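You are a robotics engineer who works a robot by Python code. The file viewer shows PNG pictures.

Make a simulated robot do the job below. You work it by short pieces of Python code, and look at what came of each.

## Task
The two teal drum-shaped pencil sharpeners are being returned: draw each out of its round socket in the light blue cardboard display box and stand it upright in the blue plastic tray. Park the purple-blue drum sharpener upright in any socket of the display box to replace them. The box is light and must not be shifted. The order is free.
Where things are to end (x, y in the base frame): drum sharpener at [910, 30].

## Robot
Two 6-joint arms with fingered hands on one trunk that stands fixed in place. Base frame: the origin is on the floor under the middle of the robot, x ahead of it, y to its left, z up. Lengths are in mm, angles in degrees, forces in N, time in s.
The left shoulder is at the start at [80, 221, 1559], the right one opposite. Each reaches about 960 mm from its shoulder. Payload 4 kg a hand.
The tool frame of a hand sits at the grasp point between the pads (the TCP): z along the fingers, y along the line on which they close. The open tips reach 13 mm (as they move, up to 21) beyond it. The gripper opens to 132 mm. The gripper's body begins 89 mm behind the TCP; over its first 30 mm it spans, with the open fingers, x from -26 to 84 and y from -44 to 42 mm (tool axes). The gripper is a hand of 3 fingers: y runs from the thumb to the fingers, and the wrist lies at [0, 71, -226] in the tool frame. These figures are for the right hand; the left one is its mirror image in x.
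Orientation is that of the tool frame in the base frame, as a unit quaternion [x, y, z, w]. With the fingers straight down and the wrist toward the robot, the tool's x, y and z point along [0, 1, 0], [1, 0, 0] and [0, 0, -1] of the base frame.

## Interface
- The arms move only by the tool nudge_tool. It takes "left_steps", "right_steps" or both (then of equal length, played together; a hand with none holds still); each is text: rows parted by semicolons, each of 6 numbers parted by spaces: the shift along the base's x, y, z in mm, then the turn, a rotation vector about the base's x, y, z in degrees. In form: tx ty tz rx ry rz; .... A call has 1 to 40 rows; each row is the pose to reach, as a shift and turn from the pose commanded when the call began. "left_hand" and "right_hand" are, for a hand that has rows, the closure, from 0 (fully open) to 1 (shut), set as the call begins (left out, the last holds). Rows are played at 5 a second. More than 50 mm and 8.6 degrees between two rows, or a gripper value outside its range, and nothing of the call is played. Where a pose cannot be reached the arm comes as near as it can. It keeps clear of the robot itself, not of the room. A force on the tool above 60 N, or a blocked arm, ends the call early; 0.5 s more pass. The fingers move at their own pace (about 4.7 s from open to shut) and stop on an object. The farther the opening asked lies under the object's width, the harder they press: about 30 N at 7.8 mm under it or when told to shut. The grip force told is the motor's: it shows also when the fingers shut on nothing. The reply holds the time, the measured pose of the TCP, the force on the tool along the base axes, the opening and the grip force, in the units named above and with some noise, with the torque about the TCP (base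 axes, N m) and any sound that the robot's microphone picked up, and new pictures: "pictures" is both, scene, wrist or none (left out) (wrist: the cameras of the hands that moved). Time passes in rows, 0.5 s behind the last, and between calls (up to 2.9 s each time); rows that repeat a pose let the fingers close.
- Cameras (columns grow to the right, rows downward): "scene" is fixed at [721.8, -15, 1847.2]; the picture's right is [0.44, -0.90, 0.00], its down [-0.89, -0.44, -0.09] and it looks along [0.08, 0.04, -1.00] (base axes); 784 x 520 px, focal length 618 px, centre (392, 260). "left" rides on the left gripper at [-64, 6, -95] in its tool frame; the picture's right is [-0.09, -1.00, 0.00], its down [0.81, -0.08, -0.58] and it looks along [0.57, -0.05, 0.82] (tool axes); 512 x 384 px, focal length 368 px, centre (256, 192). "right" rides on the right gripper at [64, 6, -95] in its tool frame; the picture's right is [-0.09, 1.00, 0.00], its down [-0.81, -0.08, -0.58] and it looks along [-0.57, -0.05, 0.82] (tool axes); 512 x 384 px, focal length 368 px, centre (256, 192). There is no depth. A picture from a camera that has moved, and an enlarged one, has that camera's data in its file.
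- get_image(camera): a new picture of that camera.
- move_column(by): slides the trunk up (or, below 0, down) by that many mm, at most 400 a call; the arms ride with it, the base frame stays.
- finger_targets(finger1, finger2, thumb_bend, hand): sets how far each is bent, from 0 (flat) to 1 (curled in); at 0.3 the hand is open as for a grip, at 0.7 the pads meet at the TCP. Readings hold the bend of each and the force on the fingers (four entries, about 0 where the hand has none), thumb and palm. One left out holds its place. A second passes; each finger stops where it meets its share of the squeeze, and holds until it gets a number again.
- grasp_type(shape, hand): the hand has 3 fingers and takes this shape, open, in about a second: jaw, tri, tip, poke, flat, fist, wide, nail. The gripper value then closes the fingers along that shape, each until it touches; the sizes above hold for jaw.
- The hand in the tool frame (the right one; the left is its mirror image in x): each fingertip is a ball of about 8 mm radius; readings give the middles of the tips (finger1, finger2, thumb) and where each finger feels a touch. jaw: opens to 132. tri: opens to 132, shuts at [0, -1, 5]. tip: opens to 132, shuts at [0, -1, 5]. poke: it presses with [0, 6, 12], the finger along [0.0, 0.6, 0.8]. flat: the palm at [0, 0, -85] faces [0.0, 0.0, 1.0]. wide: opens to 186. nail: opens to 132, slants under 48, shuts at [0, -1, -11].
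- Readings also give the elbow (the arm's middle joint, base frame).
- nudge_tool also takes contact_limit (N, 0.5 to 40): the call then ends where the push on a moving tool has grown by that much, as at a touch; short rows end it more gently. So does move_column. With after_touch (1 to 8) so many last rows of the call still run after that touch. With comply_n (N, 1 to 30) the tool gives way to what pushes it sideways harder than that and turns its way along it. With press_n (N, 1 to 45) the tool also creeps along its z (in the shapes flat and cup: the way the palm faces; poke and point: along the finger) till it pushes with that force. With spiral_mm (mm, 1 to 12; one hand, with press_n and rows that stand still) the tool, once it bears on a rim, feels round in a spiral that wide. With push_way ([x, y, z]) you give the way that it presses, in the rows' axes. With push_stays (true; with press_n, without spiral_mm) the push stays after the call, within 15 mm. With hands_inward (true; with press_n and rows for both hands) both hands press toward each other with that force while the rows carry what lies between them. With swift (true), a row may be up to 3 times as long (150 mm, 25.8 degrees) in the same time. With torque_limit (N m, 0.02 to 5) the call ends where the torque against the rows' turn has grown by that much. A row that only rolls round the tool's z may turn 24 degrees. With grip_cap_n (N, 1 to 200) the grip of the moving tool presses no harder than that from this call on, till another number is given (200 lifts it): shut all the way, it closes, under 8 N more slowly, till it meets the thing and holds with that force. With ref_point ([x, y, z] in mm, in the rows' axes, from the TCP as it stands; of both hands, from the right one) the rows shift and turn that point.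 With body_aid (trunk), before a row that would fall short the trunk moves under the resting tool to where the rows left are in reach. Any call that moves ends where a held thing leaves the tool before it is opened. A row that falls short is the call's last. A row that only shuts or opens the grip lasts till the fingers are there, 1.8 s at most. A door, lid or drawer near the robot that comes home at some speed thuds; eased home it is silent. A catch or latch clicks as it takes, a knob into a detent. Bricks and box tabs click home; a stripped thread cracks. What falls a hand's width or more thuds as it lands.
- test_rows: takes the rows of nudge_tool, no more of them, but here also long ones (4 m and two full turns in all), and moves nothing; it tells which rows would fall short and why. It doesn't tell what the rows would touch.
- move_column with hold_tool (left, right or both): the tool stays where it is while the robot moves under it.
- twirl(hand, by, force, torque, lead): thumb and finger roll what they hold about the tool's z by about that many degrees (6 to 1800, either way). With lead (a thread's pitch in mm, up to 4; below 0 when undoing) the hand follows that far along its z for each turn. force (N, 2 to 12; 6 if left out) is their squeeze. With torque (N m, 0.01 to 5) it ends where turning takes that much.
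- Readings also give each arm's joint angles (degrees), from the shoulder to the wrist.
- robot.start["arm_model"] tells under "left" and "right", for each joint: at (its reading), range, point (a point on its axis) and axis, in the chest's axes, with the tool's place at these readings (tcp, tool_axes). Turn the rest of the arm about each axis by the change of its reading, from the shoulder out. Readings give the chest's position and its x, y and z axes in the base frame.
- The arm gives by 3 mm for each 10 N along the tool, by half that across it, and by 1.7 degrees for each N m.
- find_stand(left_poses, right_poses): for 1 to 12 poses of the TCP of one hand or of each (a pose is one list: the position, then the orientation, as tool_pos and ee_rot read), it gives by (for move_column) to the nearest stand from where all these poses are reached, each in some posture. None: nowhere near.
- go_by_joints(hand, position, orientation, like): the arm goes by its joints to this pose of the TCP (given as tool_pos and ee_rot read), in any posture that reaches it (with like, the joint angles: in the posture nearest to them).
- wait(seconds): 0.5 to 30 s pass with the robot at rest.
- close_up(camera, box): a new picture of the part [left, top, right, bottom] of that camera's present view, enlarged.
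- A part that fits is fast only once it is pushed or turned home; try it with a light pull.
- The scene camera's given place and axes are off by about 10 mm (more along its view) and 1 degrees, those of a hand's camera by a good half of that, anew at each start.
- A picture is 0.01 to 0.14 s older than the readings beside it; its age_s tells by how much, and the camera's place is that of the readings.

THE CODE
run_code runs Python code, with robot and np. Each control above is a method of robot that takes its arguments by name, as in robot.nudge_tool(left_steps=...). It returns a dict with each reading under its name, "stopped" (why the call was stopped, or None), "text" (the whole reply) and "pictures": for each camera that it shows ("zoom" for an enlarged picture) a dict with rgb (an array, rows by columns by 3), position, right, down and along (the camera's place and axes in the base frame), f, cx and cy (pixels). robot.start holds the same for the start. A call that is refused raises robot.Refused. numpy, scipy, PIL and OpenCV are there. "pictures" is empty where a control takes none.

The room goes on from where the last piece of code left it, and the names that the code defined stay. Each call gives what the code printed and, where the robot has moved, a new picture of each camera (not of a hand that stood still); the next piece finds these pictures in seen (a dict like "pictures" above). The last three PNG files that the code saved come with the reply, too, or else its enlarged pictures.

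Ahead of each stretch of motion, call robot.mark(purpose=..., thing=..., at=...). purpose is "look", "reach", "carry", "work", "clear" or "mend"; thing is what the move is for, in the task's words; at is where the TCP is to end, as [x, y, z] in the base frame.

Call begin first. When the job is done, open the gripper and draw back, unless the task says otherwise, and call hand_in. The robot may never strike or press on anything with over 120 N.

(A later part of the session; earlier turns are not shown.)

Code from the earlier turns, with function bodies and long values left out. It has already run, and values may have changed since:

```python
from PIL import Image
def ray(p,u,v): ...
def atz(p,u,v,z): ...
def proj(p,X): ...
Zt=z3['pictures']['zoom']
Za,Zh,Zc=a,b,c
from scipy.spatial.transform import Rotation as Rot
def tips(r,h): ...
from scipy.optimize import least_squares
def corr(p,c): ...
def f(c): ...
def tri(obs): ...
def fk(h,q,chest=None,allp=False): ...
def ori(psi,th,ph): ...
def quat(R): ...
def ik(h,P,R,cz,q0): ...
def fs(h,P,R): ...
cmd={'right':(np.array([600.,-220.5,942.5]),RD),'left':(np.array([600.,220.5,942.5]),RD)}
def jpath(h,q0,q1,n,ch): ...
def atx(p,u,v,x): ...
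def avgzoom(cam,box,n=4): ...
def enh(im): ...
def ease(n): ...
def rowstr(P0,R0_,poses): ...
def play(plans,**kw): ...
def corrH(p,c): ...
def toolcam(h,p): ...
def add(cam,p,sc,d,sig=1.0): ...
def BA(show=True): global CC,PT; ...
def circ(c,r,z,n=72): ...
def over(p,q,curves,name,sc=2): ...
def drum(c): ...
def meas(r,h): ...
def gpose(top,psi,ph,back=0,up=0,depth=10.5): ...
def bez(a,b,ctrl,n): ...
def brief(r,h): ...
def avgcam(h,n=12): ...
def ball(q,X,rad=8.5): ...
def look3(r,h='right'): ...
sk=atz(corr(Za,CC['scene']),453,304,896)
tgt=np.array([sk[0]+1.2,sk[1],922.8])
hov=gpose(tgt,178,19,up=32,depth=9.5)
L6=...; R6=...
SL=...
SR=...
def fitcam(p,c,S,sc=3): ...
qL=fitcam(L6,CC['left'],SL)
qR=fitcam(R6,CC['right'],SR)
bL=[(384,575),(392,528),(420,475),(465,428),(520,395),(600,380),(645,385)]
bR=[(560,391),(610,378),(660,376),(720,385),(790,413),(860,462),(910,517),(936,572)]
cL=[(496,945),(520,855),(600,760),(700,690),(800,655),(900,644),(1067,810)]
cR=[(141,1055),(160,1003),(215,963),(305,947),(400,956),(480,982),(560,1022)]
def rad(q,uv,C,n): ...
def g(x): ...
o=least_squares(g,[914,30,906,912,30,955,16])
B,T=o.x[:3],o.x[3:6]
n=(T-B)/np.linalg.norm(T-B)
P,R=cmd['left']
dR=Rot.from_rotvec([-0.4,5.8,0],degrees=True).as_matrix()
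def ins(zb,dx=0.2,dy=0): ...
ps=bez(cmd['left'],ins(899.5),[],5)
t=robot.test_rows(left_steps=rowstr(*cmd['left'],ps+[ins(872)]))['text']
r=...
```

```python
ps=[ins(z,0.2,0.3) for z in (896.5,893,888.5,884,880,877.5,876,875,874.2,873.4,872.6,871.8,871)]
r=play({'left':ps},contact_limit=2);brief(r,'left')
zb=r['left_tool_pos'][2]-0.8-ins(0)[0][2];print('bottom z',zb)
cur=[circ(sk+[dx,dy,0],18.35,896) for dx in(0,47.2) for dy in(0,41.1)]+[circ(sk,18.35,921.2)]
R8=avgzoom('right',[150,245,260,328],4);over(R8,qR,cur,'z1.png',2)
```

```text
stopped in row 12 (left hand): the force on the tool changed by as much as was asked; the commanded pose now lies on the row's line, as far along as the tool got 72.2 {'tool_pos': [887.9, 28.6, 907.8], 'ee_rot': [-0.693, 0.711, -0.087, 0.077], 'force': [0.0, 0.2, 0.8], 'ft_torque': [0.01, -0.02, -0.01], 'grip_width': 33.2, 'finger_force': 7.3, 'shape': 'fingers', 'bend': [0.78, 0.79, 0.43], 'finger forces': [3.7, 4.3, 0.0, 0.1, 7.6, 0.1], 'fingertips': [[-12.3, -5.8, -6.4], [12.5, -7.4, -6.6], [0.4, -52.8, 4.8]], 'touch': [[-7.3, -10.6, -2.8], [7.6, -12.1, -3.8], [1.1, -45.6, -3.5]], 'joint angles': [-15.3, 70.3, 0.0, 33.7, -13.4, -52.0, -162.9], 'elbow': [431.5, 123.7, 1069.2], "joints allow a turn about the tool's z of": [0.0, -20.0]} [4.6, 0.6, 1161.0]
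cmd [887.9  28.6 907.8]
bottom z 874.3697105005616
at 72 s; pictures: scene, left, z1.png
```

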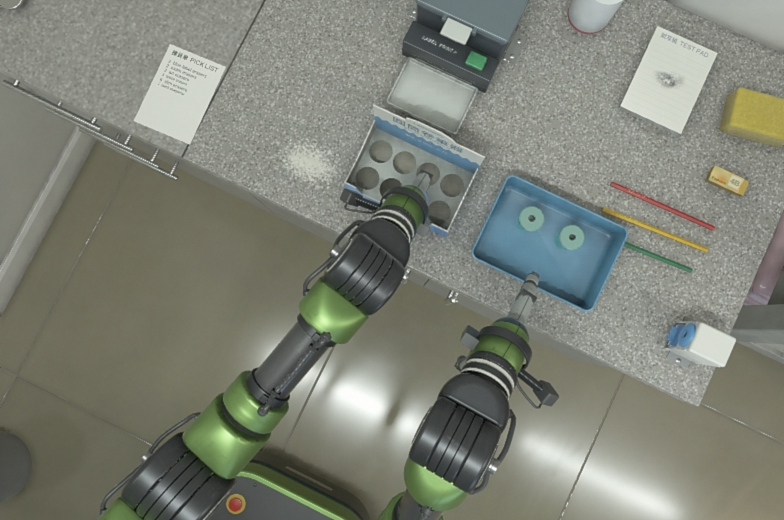

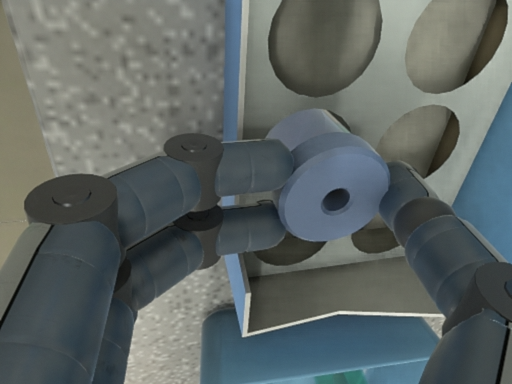

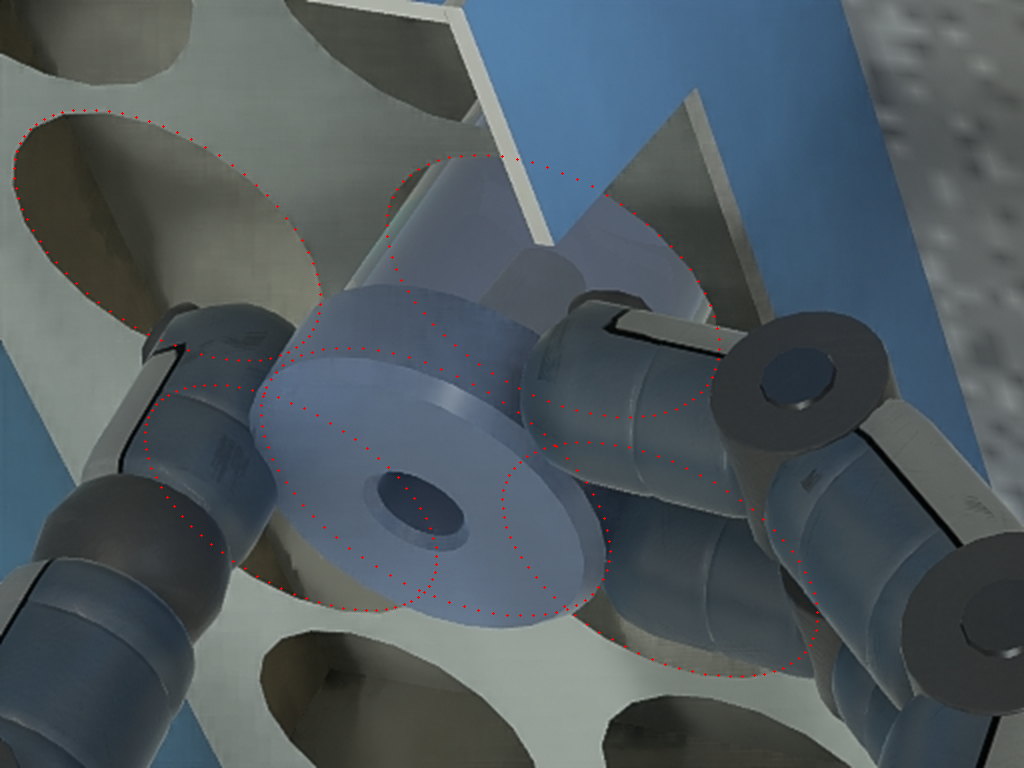

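```python
cmd['left']=ins(874.4,0.2,0.3)
robot.mark(purpose='clear',thing='purple-blue drum sharpener',at=[765,110,1005])
r=robot.finger_targets(finger1=0.768,finger2=0.775,thumb_bend=0.37,hand='left');brief(r,'left')
if max(r['left_finger forces'])<0.8:
    r=play({'left':[ins(874.4+u,0.2-b,0.3) for b,u in [(0.7,3),(1.2,10),(1.2,21),(2,35),(7,49)]]});print(r['stopped'],r['left_tool_pos'],r['left_force'])
    park=(np.array([765.,110,1005]),ori(187,0,18))
    ps=bez(cmd['left'],park,[cmd['left'][0]+[-35,5,45]],9)
    t=robot.test_rows(left_steps=rowstr(*cmd['left'],ps))['text'];print(t)
    if 'fall short' not in t and not r['stopped']:
        r=play({'left':ps},left_hand=0);brief(r,'left')
c=avgzoom('scene',[340,150,470,237],2);Image.fromarray(np.hstack([c['rgb'],(c['rgb']*.5+Za['rgb']*.5).astype(np.uint8)])).save('z0.png')
c=avgzoom('scene',[455,160,655,320],2);Image.fromarray(np.hstack([c['rgb'],(c['rgb']*.5+Zt['rgb']*.5).astype(np.uint8)])).save('z1.png')
c=avgzoom('right',[0,0,512,384],2);Image.fromarray(c['rgb']).resize((1024,768),Image.LANCZOS).save('z2.png')
```

```text
None 73.2 {'tool_pos': [887.9, 28.6, 907.6], 'ee_rot': [-0.693, 0.712, -0.086, 0.076], 'force': [0.1, 0.1, 0.5], 'mean force': [0.24, -0.11, 0.46], 'ft_torque': [-0.02, 0.01, 0.02], 'grip_width': 46.9, 'finger_force': 0.0, 'shape': 'fingers', 'bend': [0.76, 0.77, 0.38], 'finger forces': [0.0, 0.0, 0.1, 0.0, 0.0, 0.0], 'fingertips': [[-11.8, -2.5, -3.4], [12.8, -4.2, -3.9], [-0.1, -63.9, 4.7]], 'joint angles': [-15.3, 70.3, 0.0, 33.6, -13.4, -52.0, -162.9], 'elbow': [431.5, 123.7, 1069.2]} [4.6, 0.6, 1161.1]
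cmd [885.7  29.5 907. ]
None [879.7, 27.7, 958.0] [-0.3, -0.2, 0.2]
every row is in reach
left fingertips at the last pose, as now bent (base frame): [[766.0, 121.0, 1010.0], [770.0, 97.0, 1011.0], [826.0, 117.0, 1022.0]]
None 77.0 {'tool_pos': [764.8, 109.6, 1006.2], 'ee_rot': [0.74, -0.654, 0.104, -0.117], 'force': [1.6, -1.0, -0.4], 'ft_torque': [-0.03, 0.02, 0.02], 'grip_width': 131.7, 'finger_force': 0.1, 'shape': 'jaw', 'bend': [0.3, 0.3, 0.25], 'finger forces': [0.0, 0.1, 0.0, 0.0, 0.1, 0.1], 'fingertips': [[-11.8, 74.6, 5.7], [12.2, 74.6, 4.7], [0.4, -75.4, 3.5]], 'joint angles': [-13.3, 51.5, 0.0, 90.3, -17.2, -85.4, -167.5], 'elbow': [387.5, 147.0, 956.1], "joints allow a turn about the tool's z of": [0.0, -80.0]} [4.2, 0.9, 1161.1]
cmd [ 765.  110. 1005.]
at 77 s; pictures: scene, left, z0.png, z1.png, z2.png
```

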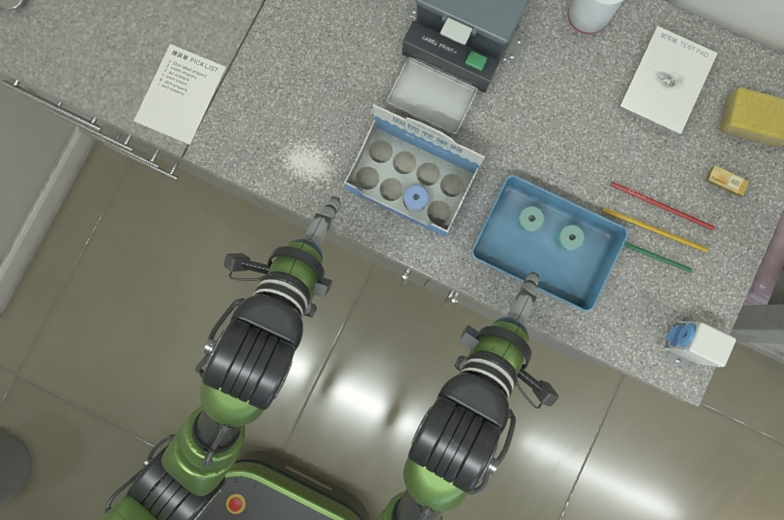

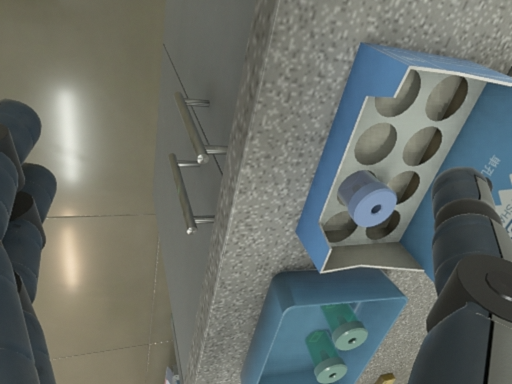

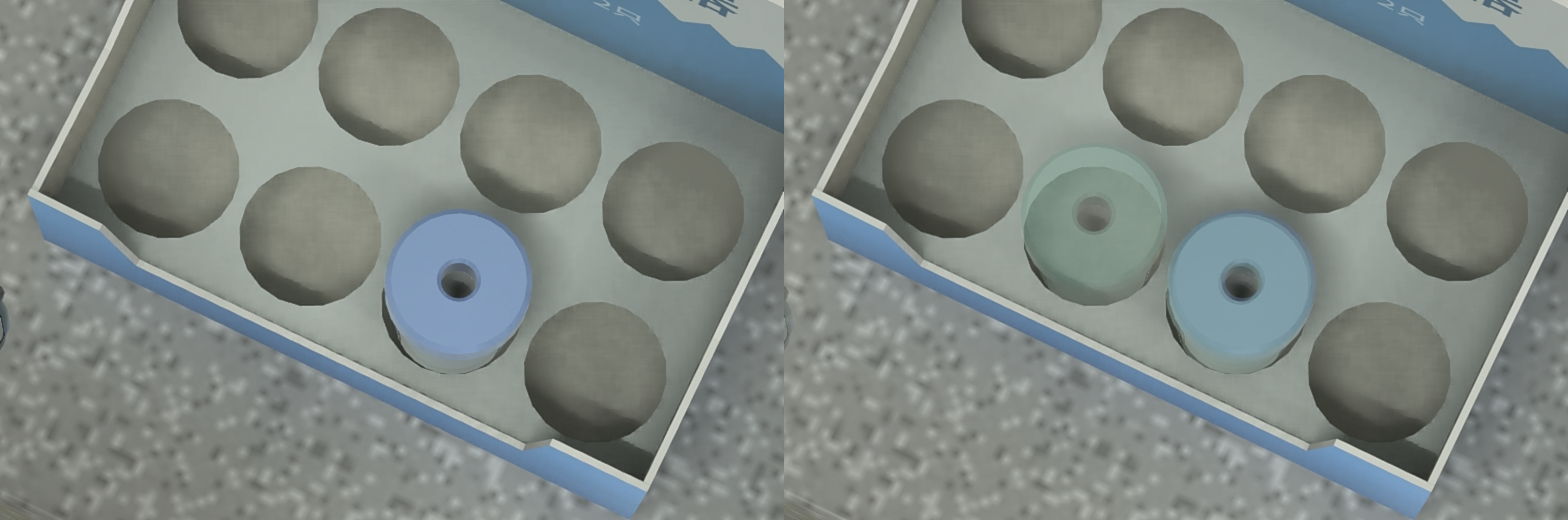

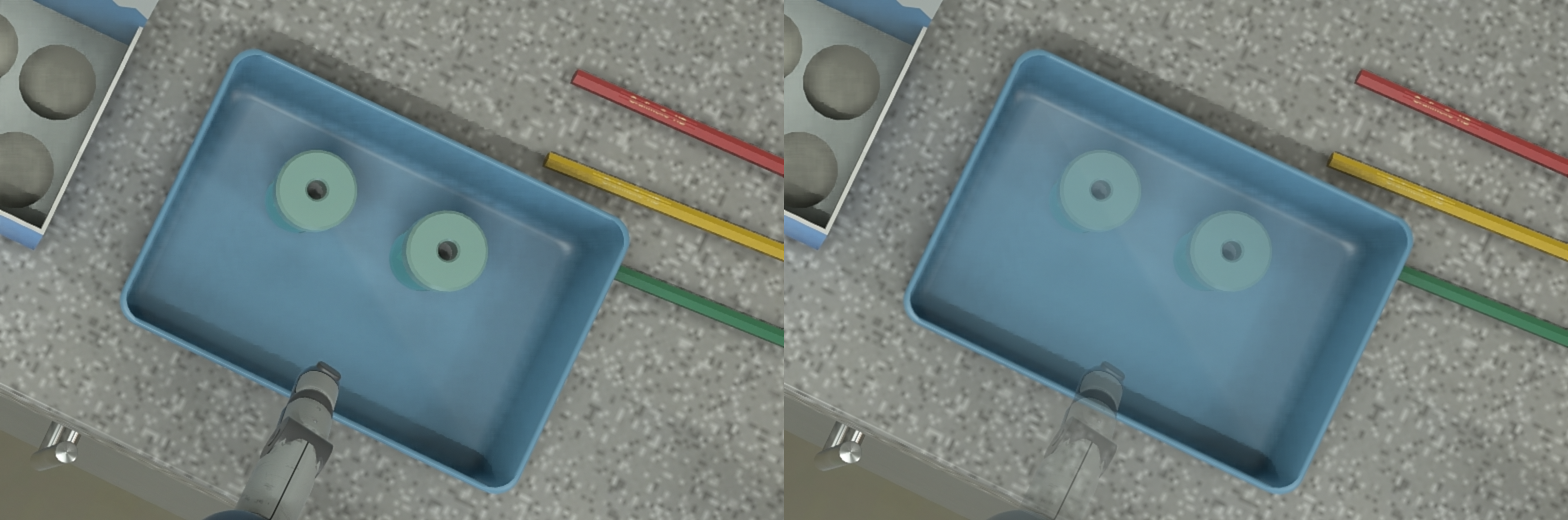

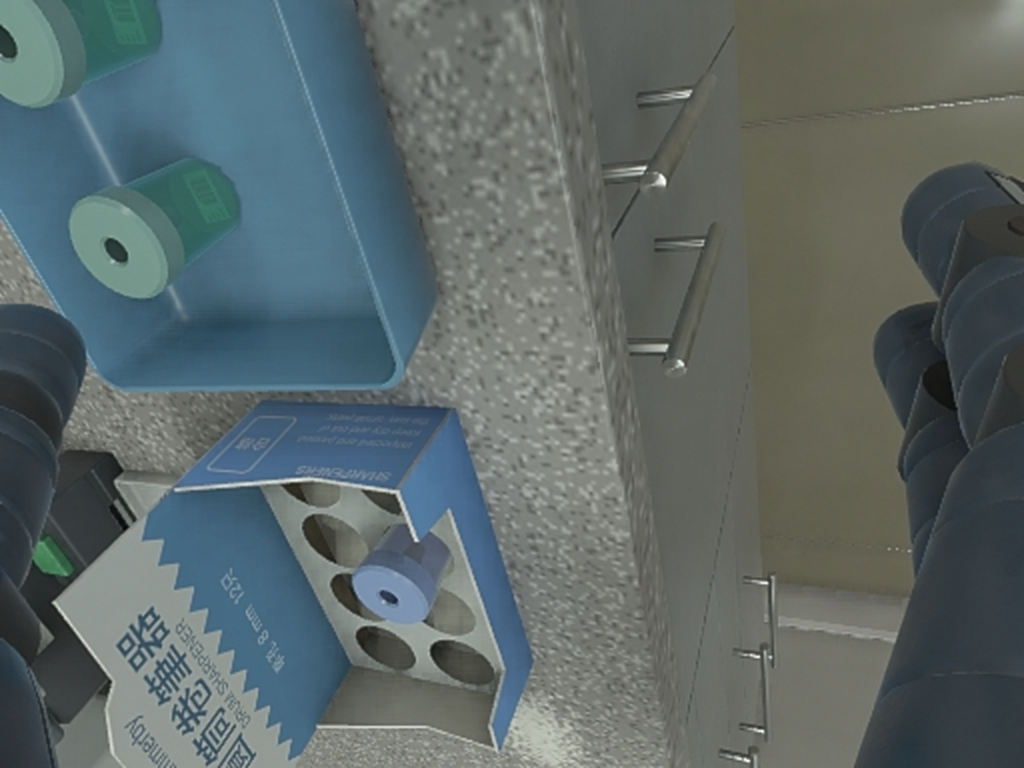

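Request:
hand_in()

```text
Handed in.
```

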